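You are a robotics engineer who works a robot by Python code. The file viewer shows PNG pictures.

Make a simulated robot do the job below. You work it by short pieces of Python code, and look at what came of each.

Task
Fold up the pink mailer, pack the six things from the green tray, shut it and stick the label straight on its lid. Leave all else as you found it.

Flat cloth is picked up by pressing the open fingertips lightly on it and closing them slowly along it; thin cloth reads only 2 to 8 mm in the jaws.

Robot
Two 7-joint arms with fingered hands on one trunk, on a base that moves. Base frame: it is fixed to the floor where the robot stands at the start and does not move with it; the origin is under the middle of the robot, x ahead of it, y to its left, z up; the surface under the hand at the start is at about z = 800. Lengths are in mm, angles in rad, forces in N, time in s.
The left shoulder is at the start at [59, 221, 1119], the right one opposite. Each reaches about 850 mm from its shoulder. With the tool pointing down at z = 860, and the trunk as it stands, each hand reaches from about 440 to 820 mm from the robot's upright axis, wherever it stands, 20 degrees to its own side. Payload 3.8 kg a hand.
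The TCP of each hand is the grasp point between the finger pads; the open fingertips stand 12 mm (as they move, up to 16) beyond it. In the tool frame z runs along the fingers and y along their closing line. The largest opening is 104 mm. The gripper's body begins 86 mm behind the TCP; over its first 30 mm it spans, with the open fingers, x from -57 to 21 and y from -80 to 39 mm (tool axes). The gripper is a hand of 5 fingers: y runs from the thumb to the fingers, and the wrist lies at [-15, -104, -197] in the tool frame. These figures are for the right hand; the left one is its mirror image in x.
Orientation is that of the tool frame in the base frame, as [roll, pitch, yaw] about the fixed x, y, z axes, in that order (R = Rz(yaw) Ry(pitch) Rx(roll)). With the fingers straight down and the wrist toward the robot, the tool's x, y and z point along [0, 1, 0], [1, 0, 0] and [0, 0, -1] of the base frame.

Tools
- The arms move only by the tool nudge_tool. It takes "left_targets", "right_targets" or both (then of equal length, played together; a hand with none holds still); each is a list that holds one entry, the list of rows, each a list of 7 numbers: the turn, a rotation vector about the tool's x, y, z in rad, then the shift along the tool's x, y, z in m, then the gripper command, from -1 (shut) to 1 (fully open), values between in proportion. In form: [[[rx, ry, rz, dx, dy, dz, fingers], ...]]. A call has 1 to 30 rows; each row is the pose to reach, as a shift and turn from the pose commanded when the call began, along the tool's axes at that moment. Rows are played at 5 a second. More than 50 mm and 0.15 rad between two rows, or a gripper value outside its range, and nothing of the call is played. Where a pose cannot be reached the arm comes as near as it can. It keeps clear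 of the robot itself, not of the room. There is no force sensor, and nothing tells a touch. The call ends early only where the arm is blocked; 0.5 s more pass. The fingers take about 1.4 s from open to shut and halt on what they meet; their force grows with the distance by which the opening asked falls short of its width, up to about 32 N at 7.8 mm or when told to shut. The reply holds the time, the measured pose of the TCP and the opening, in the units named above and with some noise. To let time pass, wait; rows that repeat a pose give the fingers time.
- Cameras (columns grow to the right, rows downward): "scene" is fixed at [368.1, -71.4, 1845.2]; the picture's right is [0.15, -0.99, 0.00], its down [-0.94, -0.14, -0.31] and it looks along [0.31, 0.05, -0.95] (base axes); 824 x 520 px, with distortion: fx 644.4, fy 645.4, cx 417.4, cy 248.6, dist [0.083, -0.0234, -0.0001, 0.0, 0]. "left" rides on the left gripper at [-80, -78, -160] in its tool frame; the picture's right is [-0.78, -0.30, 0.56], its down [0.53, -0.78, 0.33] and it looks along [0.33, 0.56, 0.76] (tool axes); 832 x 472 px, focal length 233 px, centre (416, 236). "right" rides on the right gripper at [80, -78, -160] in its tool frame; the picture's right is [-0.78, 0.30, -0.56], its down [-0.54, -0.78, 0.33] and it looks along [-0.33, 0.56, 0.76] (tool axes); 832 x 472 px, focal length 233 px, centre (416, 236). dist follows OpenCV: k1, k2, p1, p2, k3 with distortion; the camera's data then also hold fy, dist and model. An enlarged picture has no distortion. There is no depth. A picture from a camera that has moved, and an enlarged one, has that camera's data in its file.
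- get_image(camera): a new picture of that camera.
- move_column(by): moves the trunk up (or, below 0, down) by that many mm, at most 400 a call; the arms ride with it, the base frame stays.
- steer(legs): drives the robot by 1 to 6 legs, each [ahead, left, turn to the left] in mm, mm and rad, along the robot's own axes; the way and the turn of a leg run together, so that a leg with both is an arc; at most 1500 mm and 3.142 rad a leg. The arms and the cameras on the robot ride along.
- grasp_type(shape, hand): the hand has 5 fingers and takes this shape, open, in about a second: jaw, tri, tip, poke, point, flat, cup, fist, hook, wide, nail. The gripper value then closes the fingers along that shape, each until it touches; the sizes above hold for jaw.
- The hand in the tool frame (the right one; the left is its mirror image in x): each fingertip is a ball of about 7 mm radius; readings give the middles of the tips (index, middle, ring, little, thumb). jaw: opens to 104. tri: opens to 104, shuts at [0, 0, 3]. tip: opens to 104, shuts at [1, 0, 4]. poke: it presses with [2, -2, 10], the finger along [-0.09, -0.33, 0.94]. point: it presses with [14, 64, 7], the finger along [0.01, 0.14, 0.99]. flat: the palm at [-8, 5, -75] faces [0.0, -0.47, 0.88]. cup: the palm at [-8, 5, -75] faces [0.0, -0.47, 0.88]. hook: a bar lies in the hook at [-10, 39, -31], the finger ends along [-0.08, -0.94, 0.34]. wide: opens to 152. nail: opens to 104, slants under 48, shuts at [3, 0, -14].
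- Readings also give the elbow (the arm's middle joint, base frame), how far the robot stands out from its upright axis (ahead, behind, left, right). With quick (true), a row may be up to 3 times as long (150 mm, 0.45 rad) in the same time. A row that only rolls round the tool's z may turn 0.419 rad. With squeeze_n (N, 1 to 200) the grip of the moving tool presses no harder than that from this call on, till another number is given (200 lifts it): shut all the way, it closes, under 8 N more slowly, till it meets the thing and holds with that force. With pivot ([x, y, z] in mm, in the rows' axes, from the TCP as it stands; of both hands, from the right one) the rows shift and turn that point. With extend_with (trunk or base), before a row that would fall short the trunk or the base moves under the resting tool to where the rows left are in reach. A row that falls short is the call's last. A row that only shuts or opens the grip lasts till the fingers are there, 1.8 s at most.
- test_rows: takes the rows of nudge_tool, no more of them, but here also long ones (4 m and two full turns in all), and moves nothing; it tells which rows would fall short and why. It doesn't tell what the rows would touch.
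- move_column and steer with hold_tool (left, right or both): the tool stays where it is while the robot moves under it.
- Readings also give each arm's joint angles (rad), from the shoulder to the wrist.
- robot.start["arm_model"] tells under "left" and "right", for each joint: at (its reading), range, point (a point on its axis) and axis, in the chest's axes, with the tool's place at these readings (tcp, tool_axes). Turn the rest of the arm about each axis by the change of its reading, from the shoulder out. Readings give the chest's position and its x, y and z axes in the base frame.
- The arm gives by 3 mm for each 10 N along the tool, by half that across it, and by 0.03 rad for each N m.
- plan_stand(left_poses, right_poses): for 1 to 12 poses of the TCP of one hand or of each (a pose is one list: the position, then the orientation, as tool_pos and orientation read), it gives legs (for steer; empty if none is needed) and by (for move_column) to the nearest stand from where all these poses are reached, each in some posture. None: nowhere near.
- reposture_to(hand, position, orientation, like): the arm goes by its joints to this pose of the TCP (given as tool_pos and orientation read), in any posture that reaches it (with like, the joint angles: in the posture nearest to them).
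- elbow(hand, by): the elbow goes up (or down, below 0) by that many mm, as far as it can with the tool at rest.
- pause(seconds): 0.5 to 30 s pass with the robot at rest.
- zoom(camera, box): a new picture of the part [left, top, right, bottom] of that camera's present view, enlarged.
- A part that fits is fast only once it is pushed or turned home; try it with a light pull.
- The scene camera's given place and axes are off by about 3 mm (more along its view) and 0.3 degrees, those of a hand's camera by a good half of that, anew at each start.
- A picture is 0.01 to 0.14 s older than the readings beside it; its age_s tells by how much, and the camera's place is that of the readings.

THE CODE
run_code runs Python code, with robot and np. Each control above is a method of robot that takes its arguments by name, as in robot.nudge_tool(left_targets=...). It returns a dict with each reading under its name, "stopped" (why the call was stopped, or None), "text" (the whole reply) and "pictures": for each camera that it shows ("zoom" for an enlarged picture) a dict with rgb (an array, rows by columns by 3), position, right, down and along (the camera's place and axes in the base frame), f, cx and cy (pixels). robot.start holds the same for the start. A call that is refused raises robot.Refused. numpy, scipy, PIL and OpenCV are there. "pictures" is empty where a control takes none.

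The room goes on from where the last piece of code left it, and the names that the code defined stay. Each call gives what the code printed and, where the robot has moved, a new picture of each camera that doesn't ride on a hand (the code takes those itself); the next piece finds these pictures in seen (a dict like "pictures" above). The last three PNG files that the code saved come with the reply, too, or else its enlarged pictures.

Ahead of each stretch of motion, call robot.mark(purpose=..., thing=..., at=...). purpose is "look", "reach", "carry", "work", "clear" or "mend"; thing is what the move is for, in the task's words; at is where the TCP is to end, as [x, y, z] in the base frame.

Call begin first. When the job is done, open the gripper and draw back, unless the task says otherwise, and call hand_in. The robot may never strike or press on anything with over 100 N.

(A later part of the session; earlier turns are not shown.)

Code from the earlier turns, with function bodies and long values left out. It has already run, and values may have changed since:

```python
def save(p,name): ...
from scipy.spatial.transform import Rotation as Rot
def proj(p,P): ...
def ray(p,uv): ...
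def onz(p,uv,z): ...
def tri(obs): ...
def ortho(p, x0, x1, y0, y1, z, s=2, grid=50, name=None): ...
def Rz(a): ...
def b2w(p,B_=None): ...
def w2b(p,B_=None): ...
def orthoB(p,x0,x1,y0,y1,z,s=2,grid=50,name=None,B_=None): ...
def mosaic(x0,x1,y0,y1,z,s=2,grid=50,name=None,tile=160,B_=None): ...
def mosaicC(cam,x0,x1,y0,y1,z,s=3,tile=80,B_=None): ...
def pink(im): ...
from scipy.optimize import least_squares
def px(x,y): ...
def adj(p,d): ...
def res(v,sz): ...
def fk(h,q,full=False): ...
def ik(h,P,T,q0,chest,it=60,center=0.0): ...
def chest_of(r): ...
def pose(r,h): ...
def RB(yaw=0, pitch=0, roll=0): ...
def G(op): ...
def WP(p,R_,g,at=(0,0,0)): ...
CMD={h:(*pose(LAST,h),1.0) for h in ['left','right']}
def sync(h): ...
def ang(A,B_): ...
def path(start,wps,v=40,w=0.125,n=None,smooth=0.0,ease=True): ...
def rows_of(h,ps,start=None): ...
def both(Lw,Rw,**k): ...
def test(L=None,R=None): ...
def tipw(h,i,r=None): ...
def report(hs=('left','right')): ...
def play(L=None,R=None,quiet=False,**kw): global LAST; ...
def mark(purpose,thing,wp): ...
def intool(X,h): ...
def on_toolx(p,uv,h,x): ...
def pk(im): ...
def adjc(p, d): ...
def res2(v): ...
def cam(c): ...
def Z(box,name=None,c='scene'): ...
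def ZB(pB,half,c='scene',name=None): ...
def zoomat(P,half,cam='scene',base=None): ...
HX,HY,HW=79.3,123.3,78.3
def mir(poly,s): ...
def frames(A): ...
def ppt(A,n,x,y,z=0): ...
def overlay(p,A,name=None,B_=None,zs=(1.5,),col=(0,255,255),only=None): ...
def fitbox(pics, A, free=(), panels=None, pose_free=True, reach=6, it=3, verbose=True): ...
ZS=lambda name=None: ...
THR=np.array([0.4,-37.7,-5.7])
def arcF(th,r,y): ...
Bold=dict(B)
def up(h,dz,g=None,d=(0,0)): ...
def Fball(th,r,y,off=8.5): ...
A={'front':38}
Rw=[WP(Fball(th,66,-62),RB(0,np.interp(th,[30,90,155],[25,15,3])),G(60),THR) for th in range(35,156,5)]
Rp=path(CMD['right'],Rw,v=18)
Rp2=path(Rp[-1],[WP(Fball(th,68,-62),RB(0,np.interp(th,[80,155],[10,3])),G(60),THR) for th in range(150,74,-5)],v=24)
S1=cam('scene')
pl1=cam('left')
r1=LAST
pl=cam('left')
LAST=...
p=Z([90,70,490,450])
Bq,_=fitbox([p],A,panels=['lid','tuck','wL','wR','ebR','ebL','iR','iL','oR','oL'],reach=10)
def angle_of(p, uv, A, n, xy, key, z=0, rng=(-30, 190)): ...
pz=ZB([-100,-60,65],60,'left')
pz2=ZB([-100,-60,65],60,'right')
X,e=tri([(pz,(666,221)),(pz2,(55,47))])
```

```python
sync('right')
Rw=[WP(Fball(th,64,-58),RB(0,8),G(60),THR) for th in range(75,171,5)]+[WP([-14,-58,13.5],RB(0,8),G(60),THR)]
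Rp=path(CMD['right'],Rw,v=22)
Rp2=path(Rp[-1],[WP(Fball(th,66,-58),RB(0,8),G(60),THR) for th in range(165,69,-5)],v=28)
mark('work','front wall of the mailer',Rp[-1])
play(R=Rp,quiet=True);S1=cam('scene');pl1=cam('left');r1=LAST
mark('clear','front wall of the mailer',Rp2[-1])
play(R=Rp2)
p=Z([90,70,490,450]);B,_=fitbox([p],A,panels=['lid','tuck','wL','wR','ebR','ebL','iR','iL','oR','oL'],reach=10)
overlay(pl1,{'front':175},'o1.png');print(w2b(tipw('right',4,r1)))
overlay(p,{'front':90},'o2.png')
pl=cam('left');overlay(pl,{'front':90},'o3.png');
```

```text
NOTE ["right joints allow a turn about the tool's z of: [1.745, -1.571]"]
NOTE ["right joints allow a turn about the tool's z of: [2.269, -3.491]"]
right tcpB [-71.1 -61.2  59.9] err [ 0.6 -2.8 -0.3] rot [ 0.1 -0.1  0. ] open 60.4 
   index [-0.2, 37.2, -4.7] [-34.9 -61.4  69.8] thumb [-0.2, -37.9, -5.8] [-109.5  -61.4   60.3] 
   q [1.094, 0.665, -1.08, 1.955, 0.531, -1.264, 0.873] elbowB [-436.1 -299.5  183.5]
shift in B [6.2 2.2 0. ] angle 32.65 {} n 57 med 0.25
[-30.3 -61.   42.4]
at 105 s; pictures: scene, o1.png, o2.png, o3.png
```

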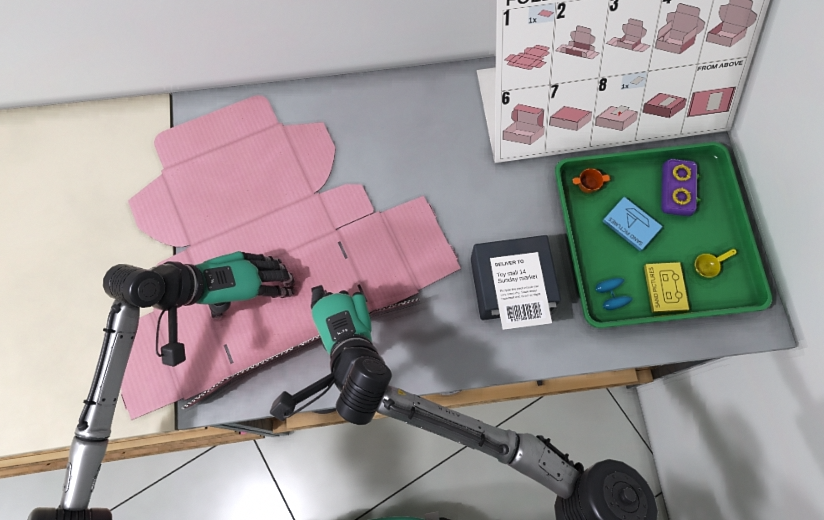

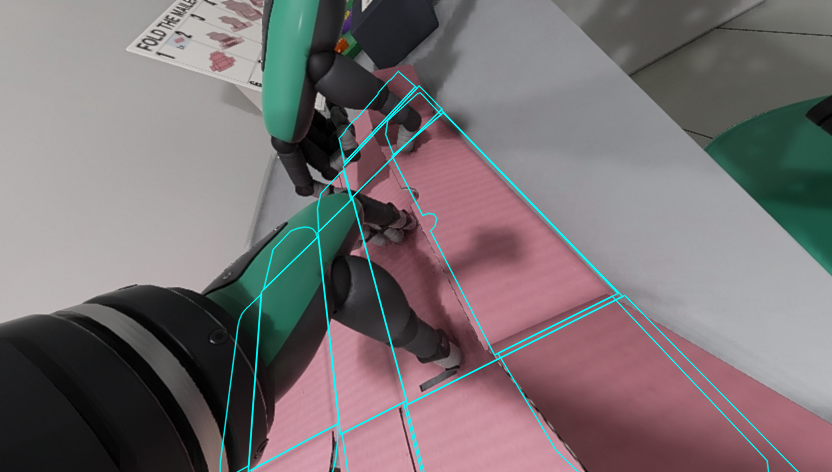

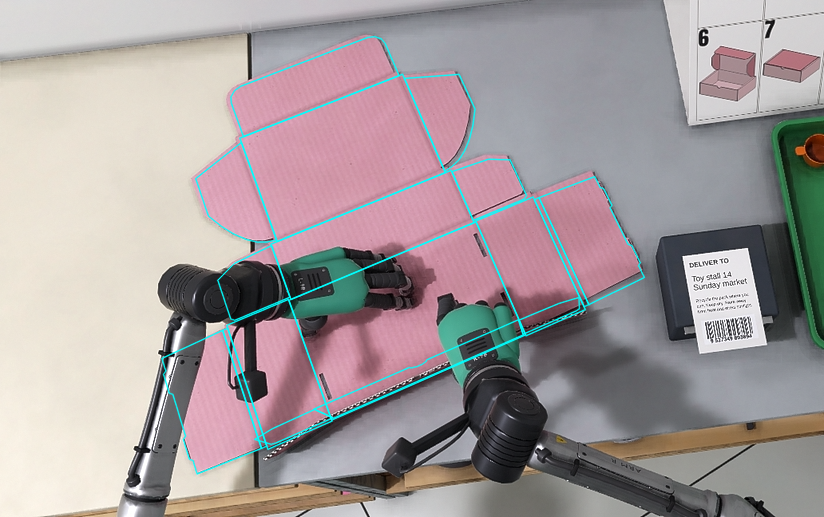

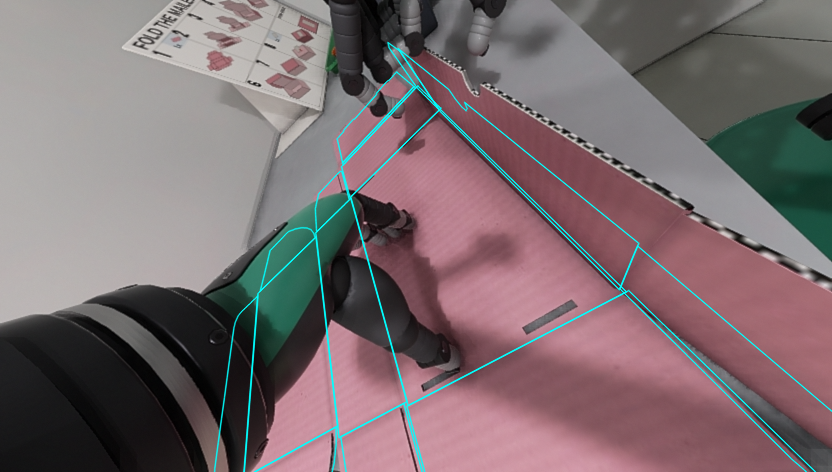

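```python
print(r1['text'])
P,T=pose(r1,'right');print(w2b(P),w2b(Rp[-1][0]))
A={'front':80}
p=Z([90,70,490,450]);B,_=fitbox([p],A,panels=['lid','tuck','wL','wR','ebR','ebL','iR','iL','oR','oL'],reach=10)
B,_=fitbox([p],A,panels=['lid','tuck','wL','wR','ebR','ebL','iR','iL','oR','oL'],reach=6)
save(S1,'z1.png')
pz=ZB([-90,-10,75],60,'left','z2.png');pz2=ZB([-90,-10,75],80,'right','z3.png')
```

```text
clock: 102.2
left_tool_pos: [573.7, 235.2, 814.8]
left_orientation: [3.117, -0.019, 0.505]
left_opening: 103.6
left_shape: jaw
left_fingertips: [[-7.1, 57.5, 3.3], [12.5, 55.9, 4.8], [28.6, 60.5, 0.3], [43.1, 57.7, -19.2], [0.2, -59.1, 2.1]]
left_joint angles: [1.049, 0.267, -0.55, 1.094, 1.138, -1.401, -0.976]
left_elbow: [209.9, 350.1, 954.2]
right_tool_pos: [623.9, 137.4, 839.7]
right_orientation: [3.027, 0.001, 2.101]
right_opening: 59.3
right_shape: nail
right_fingertips: [[-0.2, 37.2, -4.7], [-8.6, -3.4, -47.4], [-25.2, -6.5, -55.7], [-36.2, -7.6, -61.8], [-2.5, -40.3, -7.4]]
right_joint angles: [1.197, 0.412, -1.108, 1.468, 0.585, -1.114, 0.705]
right_elbow: [373.4, -226.1, 985.0]
right joints allow a turn about the tool's z of: [1.745, -1.571]
trunk travel left (down, up): [-200.0, 256.0]
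robot x, y, heading: [-2.8, -0.4, 0.254]
stands out: [697.0, 352.0, 357.0, 392.0]
chest position: [11.1, 1.6, 1126.0]
chest axes: [[0.9535, 0.2529, -0.1643], [-0.2563, 0.9666, 0.0004], [0.1589, 0.0417, 0.9864]]
[ 10.6 -60.1  39.7] [ 15.3 -61.3  13.1]
shift in B [ 5.6 -1.3  0. ] angle 33.6 {} n 224 med 0.45
shift in B [ 0.2 -0.2  0. ] angle 33.56 {} n 161 med 0.21
at 105 s; pictures: z1.png, z2.png, z3.png
```

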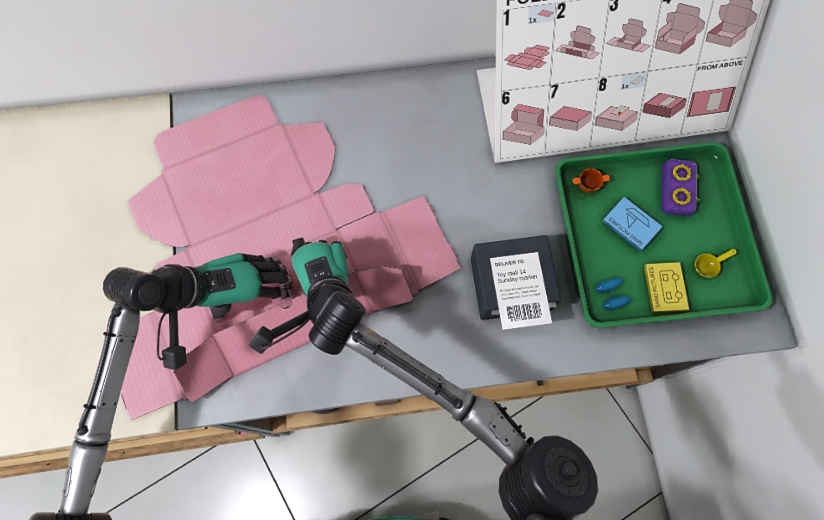

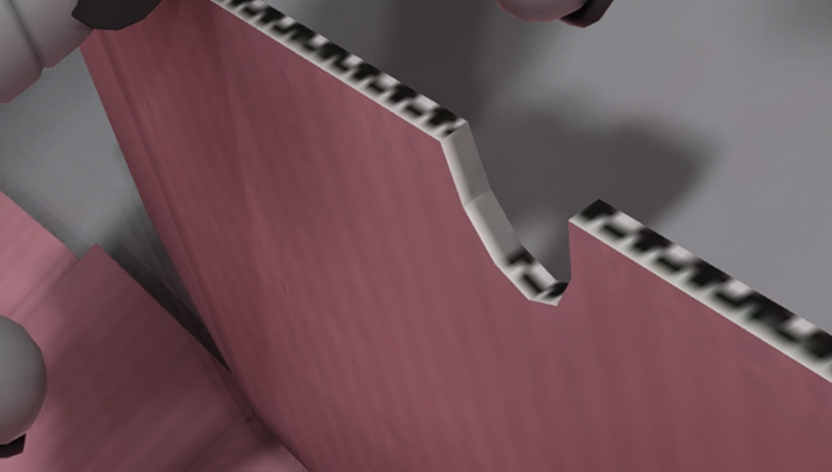

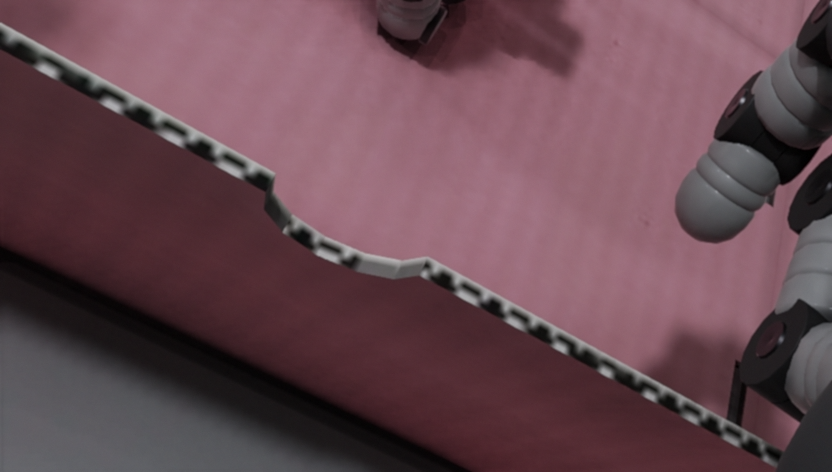

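```python
for a_,b_ in (((455,131),(427,267)),((584,210),(268,182))):
    X,e=tri([(pz,a_),(pz2,b_)]);X=w2b(X);print(X,e,np.degrees(np.arctan2(X[2]-1.5,-HX-X[0])))
ps=Z([150,260,460,455])
q=dict(ps)
for e_,col in ((0,(255,255,0)),(-10,(0,255,0)),(-20,(0,255,255))):
    q['rgb']=overlay(q,{'front':80,'efL':e_,'efR':e_},only=['efL','efR'],col=col)
save(q,'o1.png')
save(cam('right'),'right.png');save(cam('left'),'left.png')
```

```text
[-97.  -11.4  79.3] [0.5 0.5] 77.16739750545574
[-97.   11.6  79.4] [0.2 0.2] 77.22431470111981
at 105 s; pictures: o1.png, right.png, left.png
```

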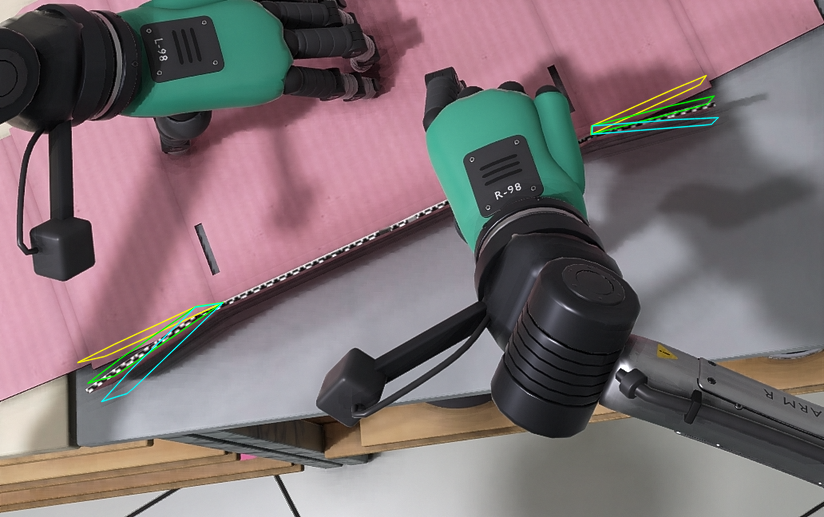

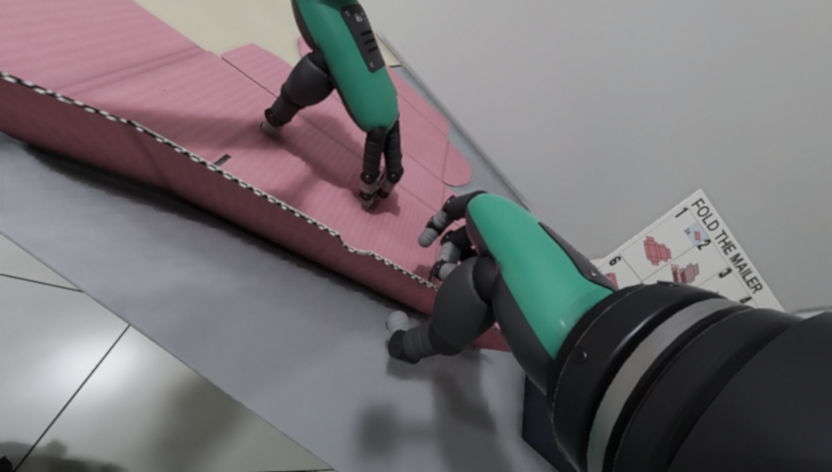

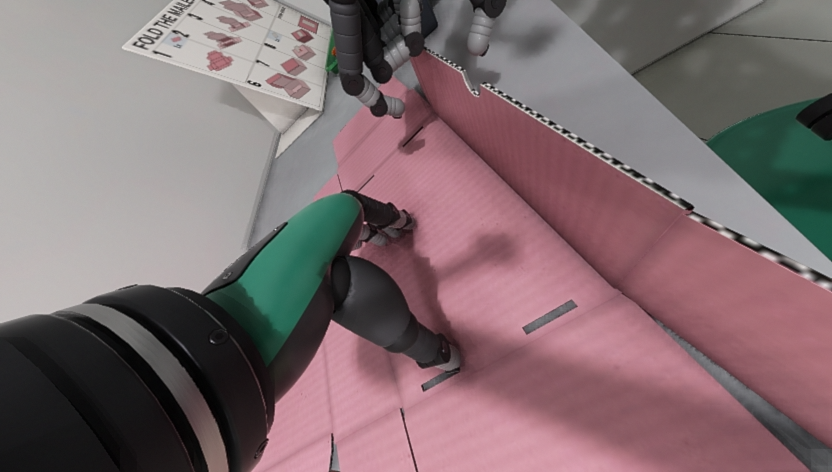

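```python
A={'front':77.5,'efL':-12,'efR':-12}
THO={'right':np.array([0.2,-59.5,2.]),'left':np.array([0.1,-59.5,2.])}
def Mload(th,rest0=0):   # elastic angle of a crease that is being bent to th
    return min(th-rest0,max(48,37.4+0.22*th))
def ear_ball(n,wall,w0,e,r,hgt,rest0=0,wmax=91):
    s=1 if n[-1]=='L' else -1;sx=-1 if wall=='front' else 1
    d=73/241*Mload(e,rest0)*hgt/r*np.cos(np.radians(e))
    w=min(w0+d,wmax)
    return ppt({wall:w,n:e},n,sx*(HX+hgt),s*(120.8+r),-8.5),w
for e in (-12,0,20,45,70,90,110,130,150): print(e,ear_ball('efR','front',77.5,e,58,50,-12))
Rp=path(CMD['right'],[up('right',32),WP([-128,-176,100],RB(0,25),G(80),THO['right'])],v=30,smooth=0.6)
mark('reach','right front ear of the mailer',Rp[-1])
play(R=Rp,quiet=True)
LAST=robot.grasp_type(shape='jaw',hand='right');CMD['right']=(*CMD['right'][:2],1.0);report(['right'])
ZB([-128,-176,110],90,'right','z1.png');
```

```text
-12 (array([-110. , -175.8,   45.9]), np.float64(77.5))
0 (array([ -95.8, -178.8,   49.5]), np.float64(80.63349549291745))
20 (array([ -71.5, -178.2,   52.3]), np.float64(85.35206024522779))
45 (array([ -47.5, -167.8,   53.6]), np.float64(86.36286364743762))
70 (array([ -35. , -148.6,   58. ]), np.float64(82.21556174143103))
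90 (array([ -33.5, -129.3,   62.9]), np.float64(77.5))
110 (array([ -40.2, -109. ,   66.8]), np.float64(71.99851130166381))
130 (array([-53.6, -90. ,  67.3]), np.float64(66.42205357179229))
150 (array([-71.1, -74.8,  62.8]), np.float64(61.5797046962048))
NOTE ["right joints allow a turn about the tool's z of: [1.571, -3.491]"]
right tcpB [ -75.5 -176.9  126.8] err [-0.6 -0.7 -0.2] rot [-0.1 -0.   0.3] open 102.1 
   index [5.8, 58.5, 3.1] [ -21.2 -170.8  148.7] thumb [-0.1, -59.6, 2.1] [-128.6 -177.3   99.7] 
   q [1.016, 1.025, -0.908, 2.004, 0.621, -0.806, 0.719] elbowB [-547.7 -326.7  219.1]
at 108 s; pictures: scene, z1.png
```

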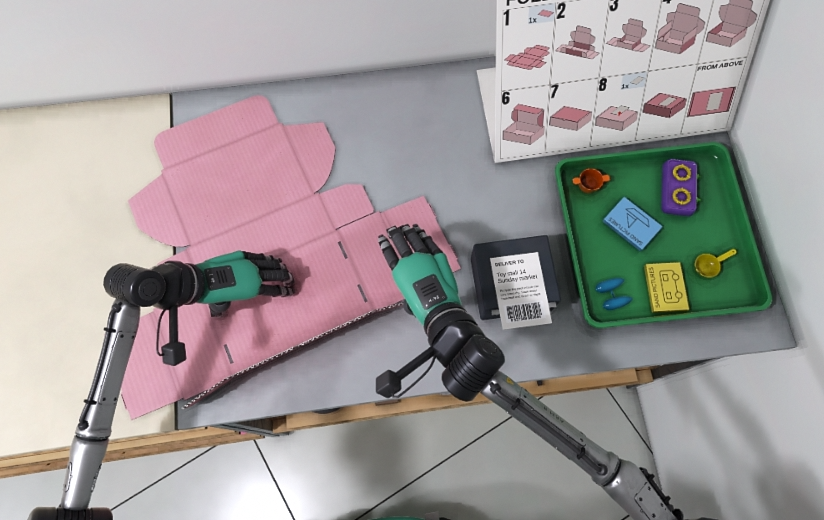

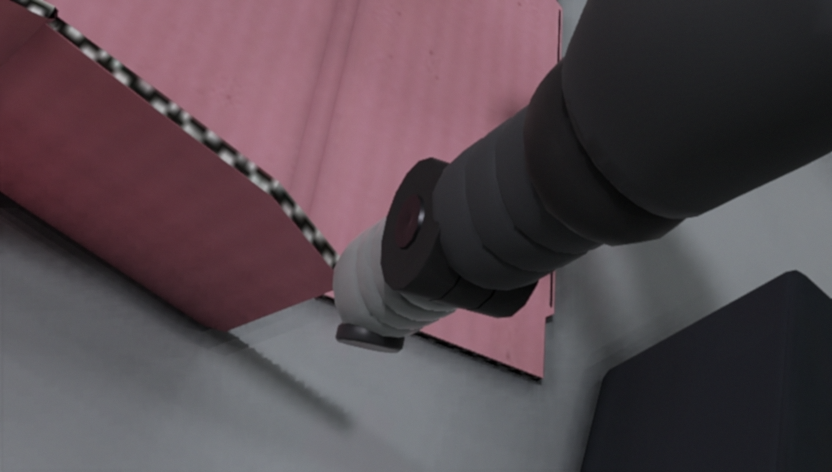

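```python
sync('right')
Rr=RB(0,25)
pts=[[-126,-177,52]]+[ear_ball('efR','front',77.5,e,57,50,-12)[0] for e in range(0,149,8)]
Rp=path(CMD['right'],[WP(q,Rr,1,THO['right']) for q in pts],v=20,smooth=0.25)
back=[ear_ball('efR','front',77.5,e,57,50,-12)[0] for e in (135,120,105,90,75)]
Rp2=path(Rp[-1],[WP(q,Rr,1,THO['right']) for q in back]+[WP(back[-1]+[0,-6,48],Rr,1,THO['right'])],v=25,smooth=0.3)
mark('work','right front ear of the mailer',Rp[-1])
play(R=Rp);pl1=cam('left');S1=cam('scene')
mark('clear','right front ear of the mailer',Rp2[-1])
play(R=Rp2)
save(pl1,'o1.png')
p=Z([90,70,490,450]);Bq,_=fitbox([p],A,panels=['lid','tuck','wL','wR','ebR','ebL','iR','iL','oR','oL'],reach=10)
A['efR']=75
overlay(cam('right'),A,'o2.png',B_=Bq,only=['front','efR','base'])
overlay(ZB([-60,-130,50],110,'left'),A,'o3.png',B_=Bq,only=['front','efR','base']);
```

```text
NOTE ["right joints allow a turn about the tool's z of: [2.269, -3.316]"]
right tcpB [-12.9 -82.2  91.1] err [ 0.4 -2.3 -0.3] rot [-0.  -0.1 -0.1] open 93.2 
   index [5.4, 59.2, 3.6] [ 42.2 -76.9 113. ] thumb [1.2, -55.3, 0.8] [-62.6 -80.9  66.9] 
   q [1.054, 0.641, -1.018, 1.812, 0.34, -0.929, 0.822] elbowB [-465.5 -269.6  175.7]
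NOTE ["right joints allow a turn about the tool's z of: [2.618, -1.92]"]
right tcpB [  20.1 -150.5  134.8] err [ 1.8 -0.6  0.8] rot [-0.  -0.1 -0.1] open 103.7 
   index [5.4, 59.2, 3.6] [  75.3 -145.3  156.7] thumb [-0.6, -59.9, 1.8] [ -33.3 -151.   107.7] 
   q [1.192, 0.695, -0.991, 1.651, 0.599, -0.84, 0.632] elbowB [-458.8 -283.4  206.7]
shift in B [-0.2 -0.1  0. ] angle 33.73 {} n 194 med 0.67
at 117 s; pictures: scene, o1.png, o2.png, o3.png
```

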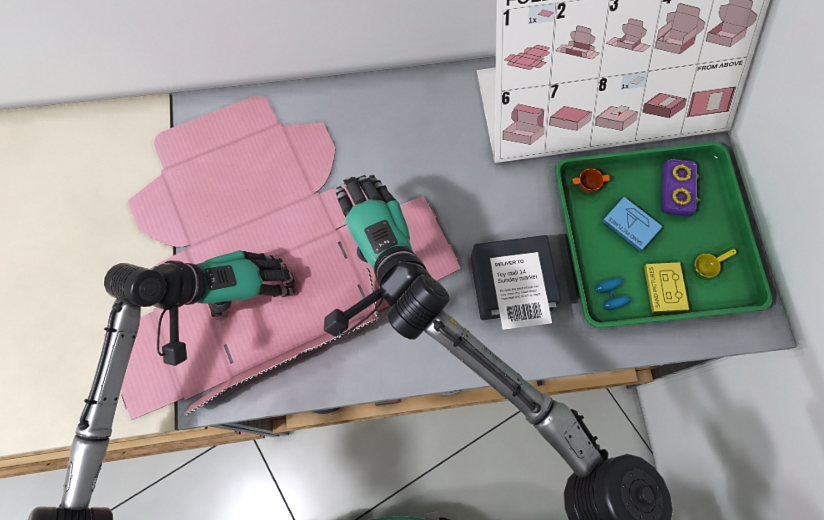

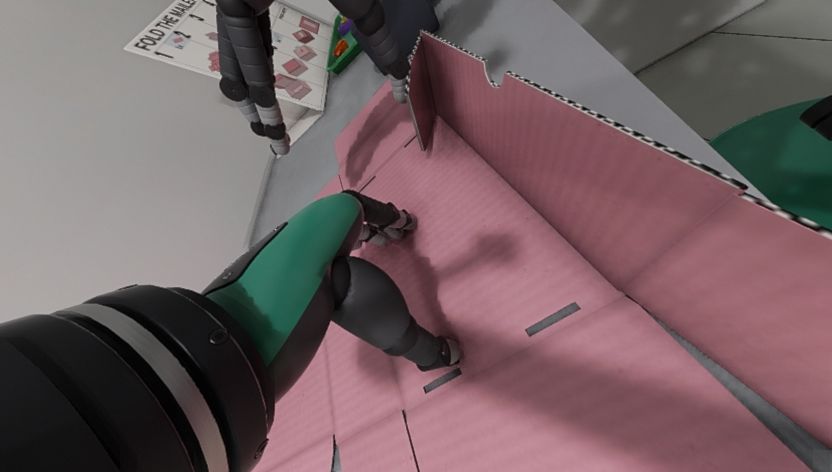

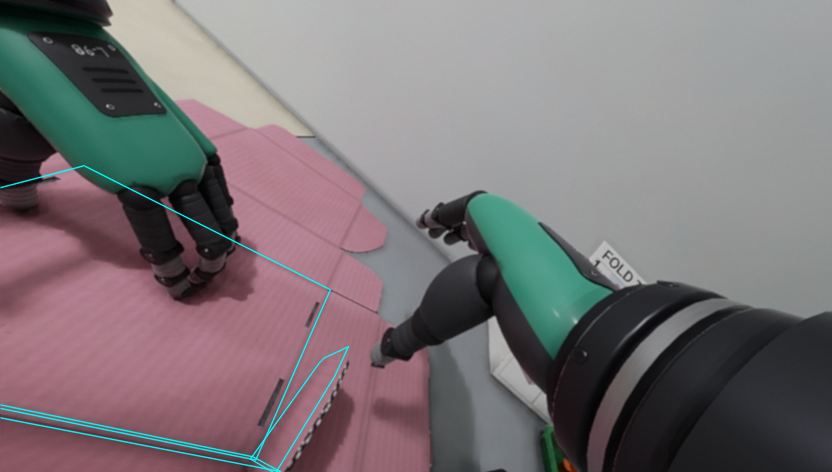

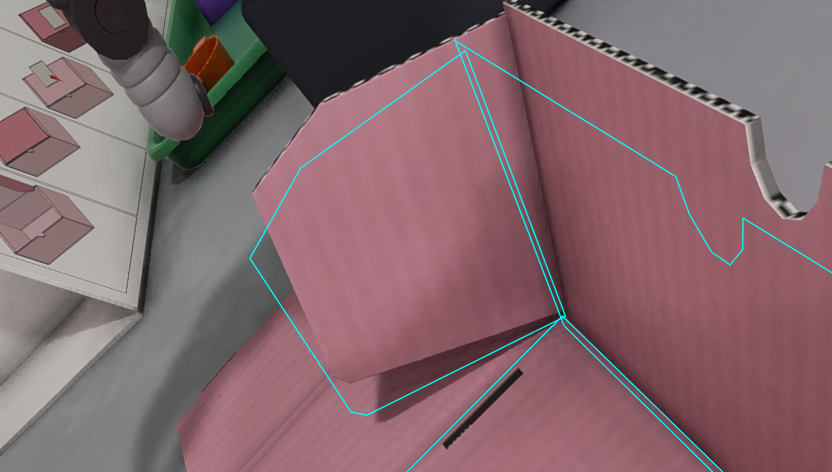

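```python
def fitpts(obs,A,free,pose=False,verbose=True):
    # obs: (picture, pixel, panel, (x,y[,z]))
    def mk(v):
        Aq=dict(A);Aq.update({k:v[i] for i,k in enumerate(free)})
        Bq={'o':B['o']+np.r_[v[-3],v[-2],0],'a':B['a']+v[-1]/200} if pose else B
        return Aq,Bq
    def rs(v):
        Aq,Bq=mk(v);o=[]
        for p,uv,n,xy in obs:
            W=b2w(ppt(Aq,n,*xy),Bq);o+=list((proj(p,W)-uv)*((W-p['position'])@p['along'])/p['f'])
        return np.r_[o,(v[-3:]*0.01 if pose else [])]
    s_=least_squares(rs,[A.get(k,0) for k in free]+([0,0,0] if pose else []));Aq,Bq=mk(s_.x)
    if verbose: print({k:round(float(Aq[k]),1) for k in free},'shift',(Bq['o']-B['o'])@Rz(B['a']),round(np.degrees(Bq['a']),2),'res',s_.fun.round(1))
    return (Aq,Bq) if pose else Aq
B=Bq
pz=ZB([-60,-130,50],110,'left')
A=fitpts([(pz,(748,124),'front',(-157.8,-10.5,1.5)),(pz,(507,7),'front',(-157.8,-120.8,1.5)),(pz,(320,102),'efR',(-152,-170,1.5)),(pz,(253,191),'efR',(-139.7,-195,1.5)),(pz,(335,378),'efR',(-86,-195,1.5))],A,['front','efR'])
A1=fitpts([(pl1,(486,62),'front',(-157.8,-10.5,1.5)),(pl1,(421,33),'front',(-157.8,-120.8,1.5)),(pl1,(741,191),'front',(-157.8,120.8,1.5)),(pl1,(423,150),'efR',(-86,-195,1.5))],{**A,'efR':140},['front','efR'])
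```

```text
{'front': 67.3, 'efR': 75.8} shift [0. 0. 0.] 33.73 res [ 0.3  0.8 -0.7  0.2  1.8  0.9  1.1  0.1 -0.1 -0.5]
{'front': 65.8, 'efR': 144.8} shift [0. 0. 0.] 33.73 res [ 0.6  1.6  0.9 -0.3 -1.1 -1.1  0.   0.6]
at 120 s; pictures: 325_zoom.png
```

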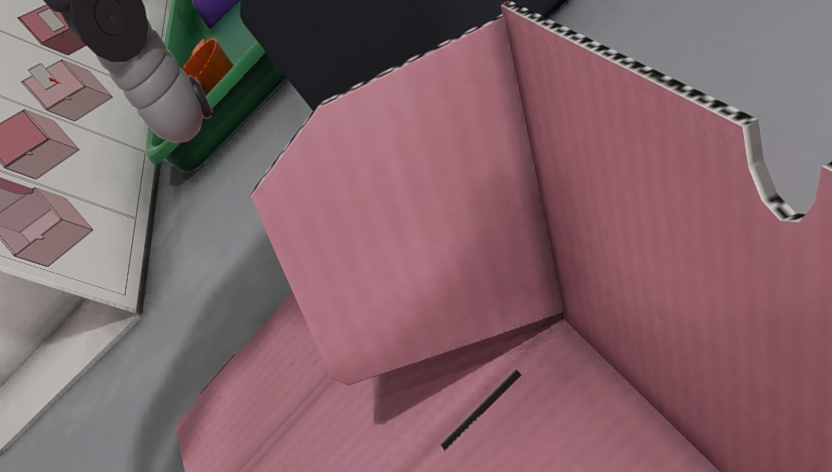

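```python
Bc=dict(Bold)   # frame square to the counter; its front edge lies at x=-215.5
print('robot in Bc',w2b([-2.8,-0.4,800],Bc),'blank in Bc',w2b(B['o'],Bc),np.degrees(B['a']-Bc['a']))
Bt={'o':b2w([-166,8,0],Bc),'a':np.radians(16.2)}
def WPf(Bf,p,R_,g,at=(0,0,0)):
    Rw=Rz(Bf['a'])@R_; return (b2w(p,Bf)-Rw@np.array(at,float),Rw,g)
pin=ppt(A,'front',-HX-57,45);print(pin)
sync('right')
Lw=[up('left',45),WPf(Bt,[125,215,115],RB(-75,45),G(40))]
Rw=[WP(pin+[-8,-10,62],RB(0,18),G(65)),WP(pin,RB(0,18),G(50))]
Lp,Rp=both(Lw,Rw,v=30,smooth=0.6)
test(Lp,Rp)
mark('reach','front wall of the mailer',Rp[-1])
play(Lp,Rp+[(*Rp[-1][:2],-1.0)])
zl=Z([340,190,500,330],'z1.png','left')
zr=Z([340,190,500,330],'z2.png','right')
```

```text
robot in Bc [-650.9   -8.4    0. ] blank in Bc [-32.1   4.7   0. ] 17.61912245358891
[-101.3   45.    54.1]
every row is in reach
left fingertips at the last pose, as now bent (base frame): [[536.0, 351.0, 955.0], [552.0, 358.0, 955.0], [565.0, 369.0, 959.0], [570.0, 390.0, 970.0], [499.0, 423.0, 875.0]]
right fingertips at the last pose, as now bent (base frame): [[523.0, 201.0, 869.0], [532.0, 187.0, 868.0], [540.0, 173.0, 872.0], [542.0, 155.0, 889.0], [431.0, 133.0, 834.0]]
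NOTE ["left joints allow a turn about the tool's z of: [0.698, -4.363]", "right joints allow a turn about the tool's z of: [1.396, -4.014]"]
left tcpB [ 57.3 210.3 116.8] err [ 0.  -0.8  1.8] rot [-0.3 -0.   0. ] open 40.1 
   index [-6.1, 26.8, 4.1] [ 50.2 188.8 133. ] thumb [0.3, -28.9, 3.3] [ 58.4 228.2  93.9] 
   q [0.843, 0.475, 0.054, 1.072, 1.773, -1.585, -1.344] elbowB [-246.5  432.7  134.8]
right tcpB [-101.    46.    54.6] err [0.3 1.  0.5] rot [-0. -0. -0.] open 0.0 
   index [5.9, 6.2, 4.3] [-93.7  51.9  52.4] thumb [1.7, -6.7, 2.7] [-106.5   47.7   50. ] 
   q [1.004, 0.506, -1.199, 2.061, 0.168, -1.297, 1.038] elbowB [-450.3 -232.5  144.2]
at 127 s; pictures: scene, z1.png, z2.png
```

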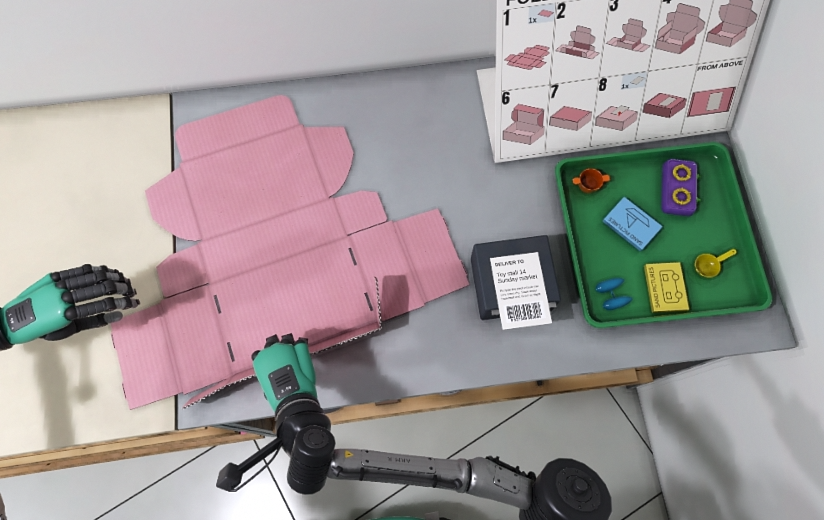

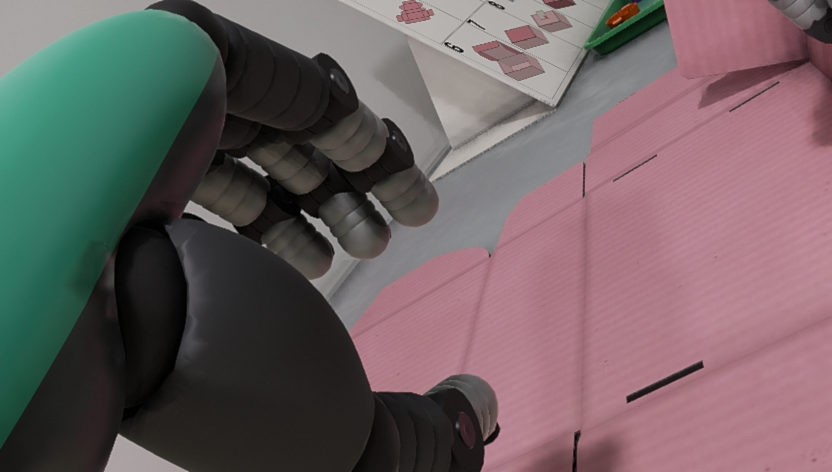

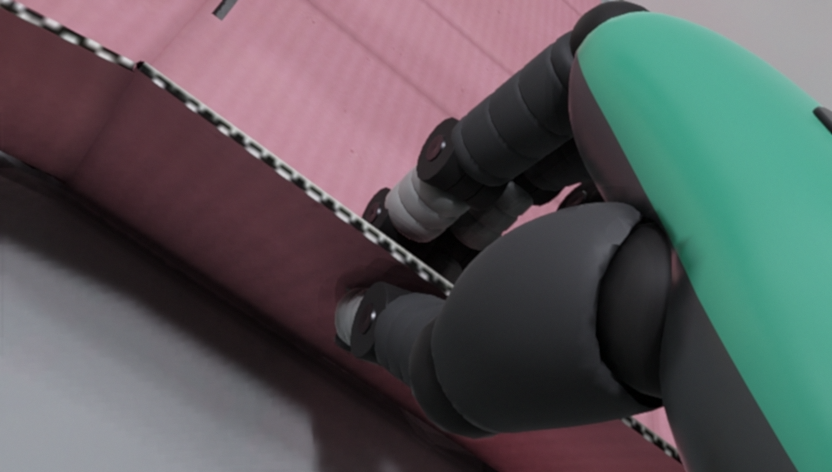

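```python
FL=['lid','tuck','wL','wR','ebR','ebL','iR','iL','oR','oL']
def refit(p=None,panels=FL,guess=None,reach=12):
    global B
    p=p or Z([80,70,500,490])
    if guess is not None: B=guess
    for k in range(2): B,_=fitbox([p],A,panels=panels,reach=reach if k==0 else 6)
    return p
S=cam('scene');c1=onz(S,(441,208),803);c2=onz(S,(131,409),803);d=c1-c2
p=refit(guess={'o':np.r_[(c1+c2)[:2]/2,800],'a':np.arctan2(d[1],d[0])-np.arctan2(-284.5*2,73.5*2)})
overlay(p,A,'o1.png')
report()
print('L thumb ball',on_toolx(zl,(463,407),'left',0),'IP',on_toolx(zl,(466,431),'left',-8))
print('L index ball',on_toolx(zl,(412,200),'left',-6),'DIP',on_toolx(zl,(399,141),'left',-14),'PIP',on_toolx(zl,(339,80),'left',-15))
print('R thumb ball',on_toolx(zr,(362,315),'right',1),'IP',on_toolx(zr,(370,320),'right',9))
print('R index DIP',on_toolx(zr,(378,212),'right',14),'PIP',on_toolx(zr,(437,150),'right',15))
```

```text
shift in B [2.2 3.2 0. ] angle 28.74 {} n 273 med 0.87
shift in B [ 0.3 -0.7  0. ] angle 28.7 {} n 163 med 0.21
left tcpB [ 45.9 222.1 116.8] err [ 0.1 -0.8  1.8] rot [-0.3 -0.1  0. ] open 40.1 
   index [-6.1, 26.8, 4.1] [ 40.8 200.1 133. ] thumb [0.3, -28.9, 3.3] [ 45.4 240.1  93.9] 
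   q [0.843, 0.475, 0.054, 1.072, 1.773, -1.585, -1.344] elbowB [-276.2  417.1  134.8]
right tcpB [-97.3  44.6  54.6] err [0.2 1.  0.5] rot [ 0. -0. -0.] open 0.0 
   index [5.9, 6.2, 4.3] [-90.7  51.1  52.4] thumb [1.7, -6.7, 2.7] [-103.    45.8   50. ] 
   q [1.004, 0.506, -1.199, 2.061, 0.168, -1.297, 1.038] elbowB [-420.9 -263.5  144.2]
L thumb ball [  0.  -26.6   6.1] IP [ -8.  -37.  -12.5]
L index ball [-6.  29.4  6.7] DIP [-14.   39.   -5.5] PIP [-15.   47.5 -28.7]
R thumb ball [ 1.  -8.4  2.4] IP [  9.  -18.1 -19.4]
R index DIP [ 14.   9. -14.] PIP [ 15.   18.2 -34.7]
at 127 s; pictures: o1.png
```

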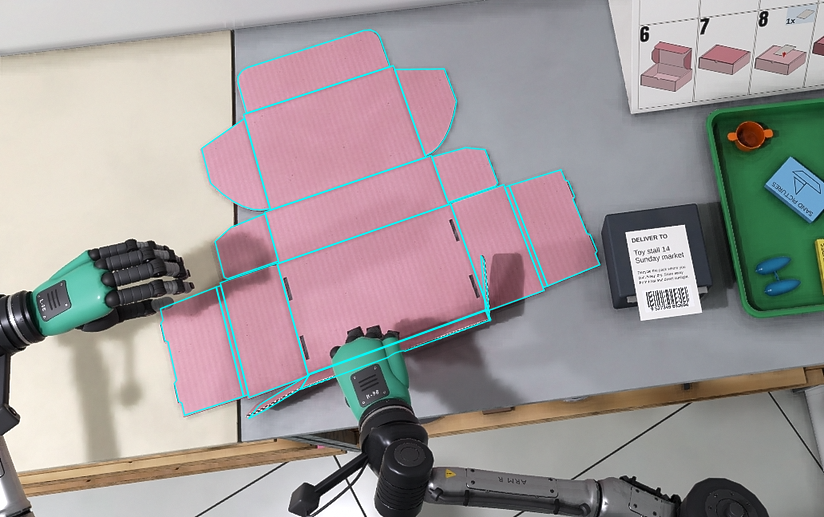

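```python
sync('right')
Pr=w2b(CMD['right'][0]);Tr=Rz(-B['a'])@CMD['right'][1]
Tr2=Rot.from_euler('y',8,degrees=True).as_matrix()@Tr     # a little less pitch
Rx6=Rot.from_euler('x',6,degrees=True).as_matrix();c0=np.array([0,-288,0.])
Rw=[WP(Pr+[-5,0,3],Tr,-1),WPf(Bt,Pr+[0,0,4],Tr2,-1),WPf(Bt,Rx6@(Pr-c0)+c0+[0,0,3],Rx6@Tr2,-1)]
Rp=path(CMD['right'],Rw,v=16,w=0.05,smooth=0.7)
test(R=Rp);print(len(Rp))
mark('carry','pink mailer',Rp[-1])
play(R=Rp)
B=dict(Bt)
overlay(Z([80,110,500,500]),A,'o1.png')
overlay(cam('left'),A,'o2.png');save(cam('right'),'o3.png')
```

```text
every row is in reach
right fingertips at the last pose, as now bent (base frame): [[359.0, 165.0, 890.0], [363.0, 150.0, 889.0], [368.0, 132.0, 889.0], [370.0, 116.0, 900.0], [349.0, 156.0, 888.0]]
12
NOTE ["right joints allow a turn about the tool's z of: [0.175, -4.538]"]
right tcpB [-210.4   96.7   91.3] err [-0.6 -0.6 -0.8] rot [ 0.1 -0.   0.1] open 0.0 
   index [5.8, 6.2, 4.8] [-202.7  101.9   88.4] thumb [1.7, -6.7, 2.7] [-216.2   99.6   87.6] 
   q [0.915, 0.307, -1.21, 2.316, 0.089, -1.847, 1.272] elbowB [-413.8 -208.9  113.5]
at 130 s; pictures: scene, o1.png, o2.png, o3.png
```

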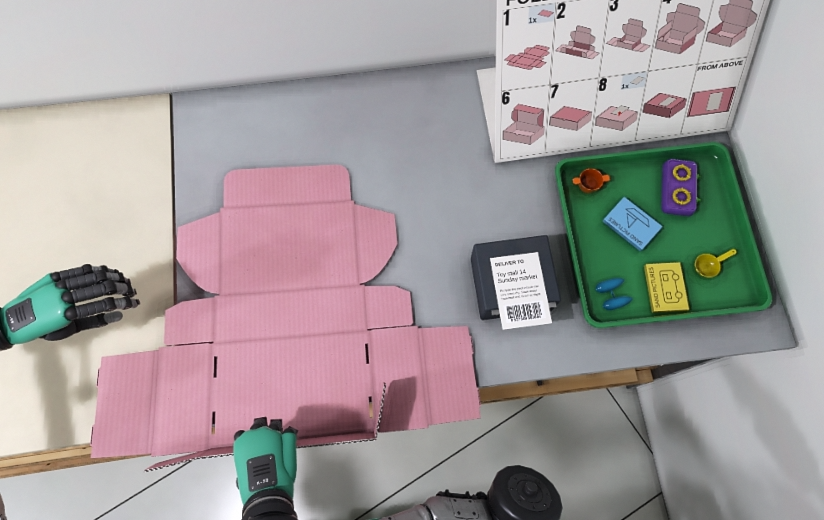

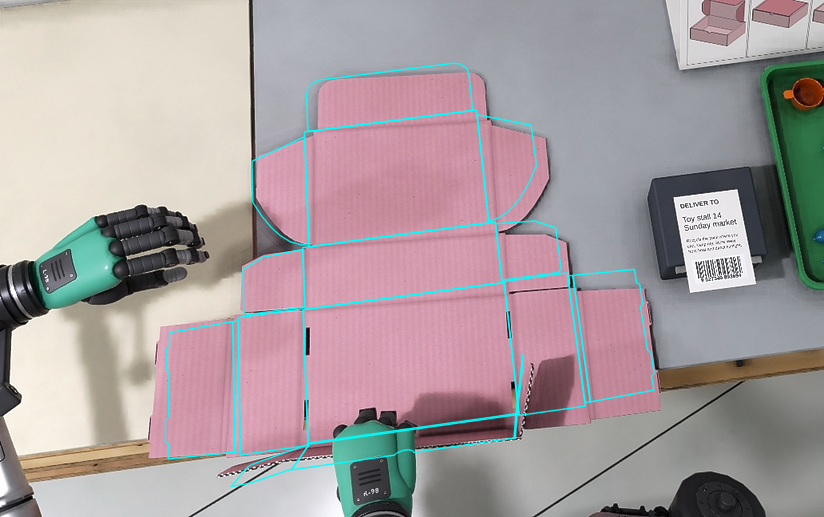

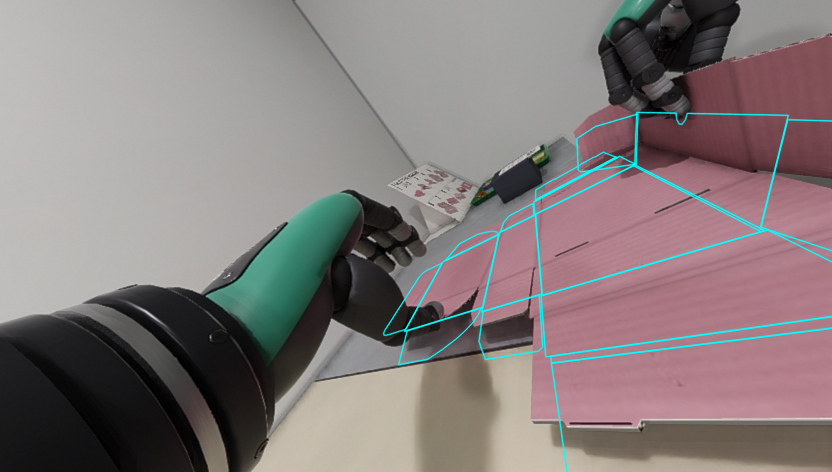

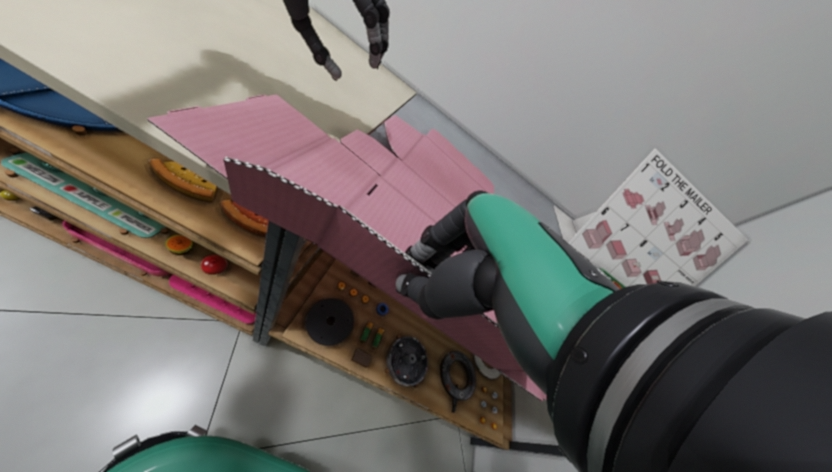

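```python
za=Z([420,260,580,370],'z1.png','left');zb=Z([140,270,260,370],'z2.png');zc=Z([300,100,440,190],'z3.png','right');report()
```

```text
left tcpB [125.2 214.3 116.7] err [ 0.2 -0.7  1.7] rot [-0.3 -0.1  0. ] open 40.1 
   index [-6.1, 26.8, 4.1] [125.  191.7 132.9] thumb [0.3, -28.9, 3.3] [120.9 231.7  93.8] 
   q [0.843, 0.473, 0.054, 1.07, 1.773, -1.585, -1.346] elbowB [-229.7  334.7  136.3]
right tcpB [-97.8  36.4  91.3] err [-0.5 -0.7 -0.8] rot [0.1 0.  0.1] open 0.0 
   index [5.8, 6.2, 4.8] [-91.4  43.1  88.4] thumb [1.7, -6.7, 2.7] [-104.1   38.    87.6] 
   q [0.915, 0.307, -1.21, 2.316, 0.089, -1.847, 1.272] elbowB [-230.3 -306.   113.5]
at 130 s; pictures: z1.png, z2.png, z3.png
```

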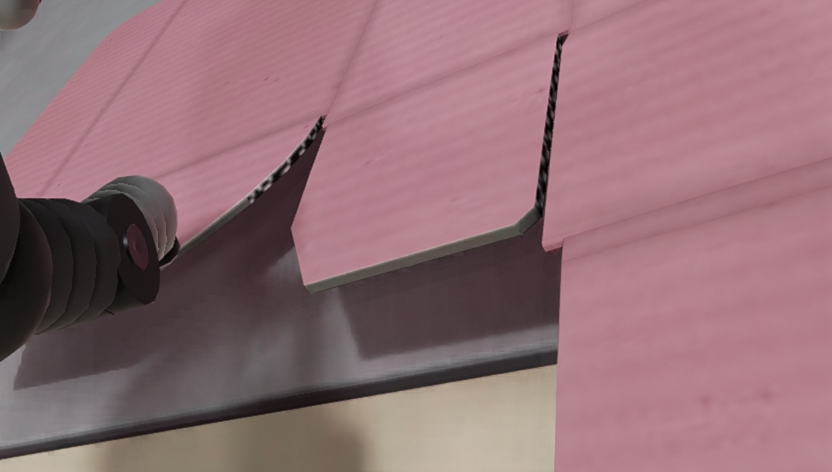

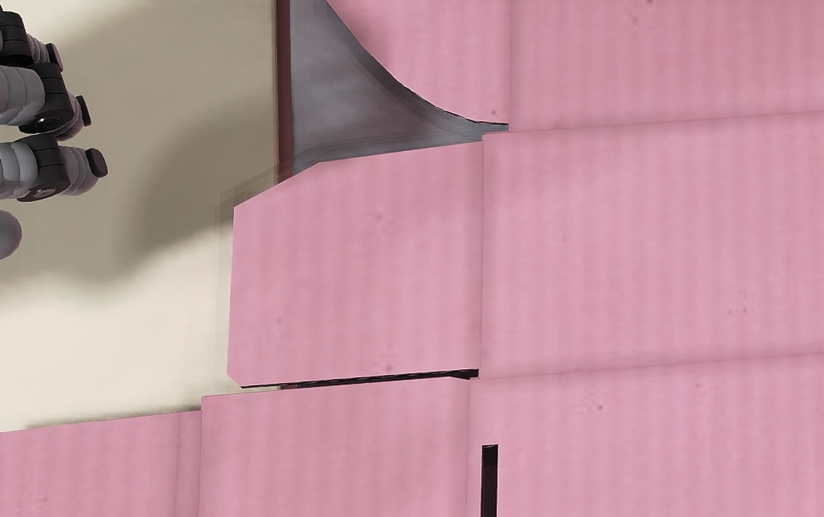

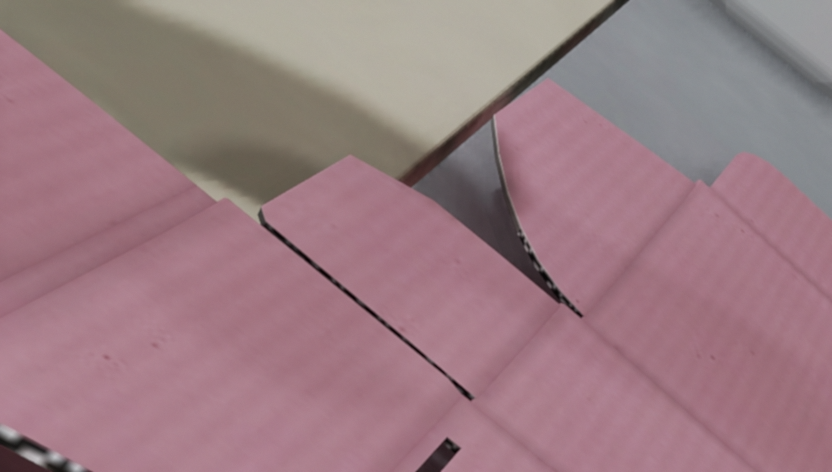

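```python
for n,o in {'ear far tip':[(za,(304,285)),(zb,(234,207)),(zc,(351,155))],'ear near tip':[(za,(515,226)),(zb,(228,373)),(zc,(262,205))],'ear hinge near':[(za,(559,34)),(zb,(478,369)),(zc,(473,396))],'ear hinge far':[(za,(326,127)),(zb,(483,141)),(zc,(560,304))],'outer corner':[(za,(542,244)),(zb,(201,396)),(zc,(221,198))]}.items():
    X,e=tri(o);print(n,w2b(X),e)
pl=cam('left');S=cam('scene')
X,e=tri([(pl,(532,419)),(S,(101,357))]);print('inner back corner',w2b(X),e)
```

```text
ear far tip [134.7 182.8  35.3] [1.4 1.2 2.2]
ear near tip [ 82.1 184.8  38.2] [1.9 0.7 2.2]
ear hinge near [ 74.1 111.3  32.1] [1.6 0.8 1.8]
ear hinge far [147.6 108.1  27.8] [1.3 1.1 2. ]
outer corner [ 75.8 192.8  38.1] [1.1 0.9 1.4]
inner back corner [ 71.2 276.2  44.8] [0.7 0.7]
at 130 s; pictures: none, as the robot has not moved
```

```python
sync('left');sync('right')
TL40=np.array([0.3,-28.9,3.3])
Lp=path(CMD['left'],[WP([114,208,22],RB(-85,45),G(40),TL40),WP([113,200,16],RB(-85,45),G(40),TL40),WP([112,174,16],RB(-85,45),G(40),TL40)],v=18,smooth=0.4)
test(Lp)
mark('reach','back left ear of the mailer',Lp[-1])
play(Lp)
Z([420,260,580,370],'z1.png','left')
Rp=path(CMD['right'],[WP(Pr+[2,-2,0.5],Rz(np.radians(2))@Tr2,-1)],v=10,w=0.04)
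mark('carry','pink mailer',Rp[-1])
play(R=Rp)
p=refit(Z([80,110,500,500]),panels=['tuck','wR','ebR','iR','iL','oR','oL'])
overlay(p,A,'o1.png');overlay(cam('left'),A,'o2.png');
```

```text
every row is in reach
left fingertips at the last pose, as now bent (base frame): [[527.0, 309.0, 854.0], [542.0, 315.0, 854.0], [556.0, 323.0, 858.0], [567.0, 336.0, 868.0], [518.0, 348.0, 816.0]]
NOTE ["left joints allow a turn about the tool's z of: [0.349, -4.189]"]
left tcpB [114.6 155.5  36.2] err [ 1.4 -0.4 -2.6] rot [ 0.2 -0.2  0.1] open 40.1 
   index [-6.1, 26.8, 4.1] [110.4 133.1  52.1] thumb [0.3, -28.9, 3.3] [113.4 173.7  13.5] 
   q [0.899, 0.358, -0.047, 0.815, 1.721, -1.667, -1.595] elbowB [-211.9  297.3  135.9]
NOTE ["right joints allow a turn about the tool's z of: [0.524, -4.538]"]
right tcpB [-95.3  42.3  56.4] err [ 0.  -0.3  1.3] rot [ 0.2 -0.  -0.3] open 0.0 
   index [5.8, 6.2, 4.8] [-89.1  48.9  52.9] thumb [1.7, -6.7, 2.7] [-101.6   43.3   52.6] 
   q [0.932, 0.291, -1.307, 2.227, 0.049, -1.822, 1.25] elbowB [-225.6 -301.3  116.8]
shift in B [-3.8 -0.2  0. ] angle 14.76 {} n 91 med 0.37
shift in B [-0. -0.  0.] angle 14.77 {} n 83 med 0.33
at 134 s; pictures: scene, z1.png, o1.png, o2.png
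```

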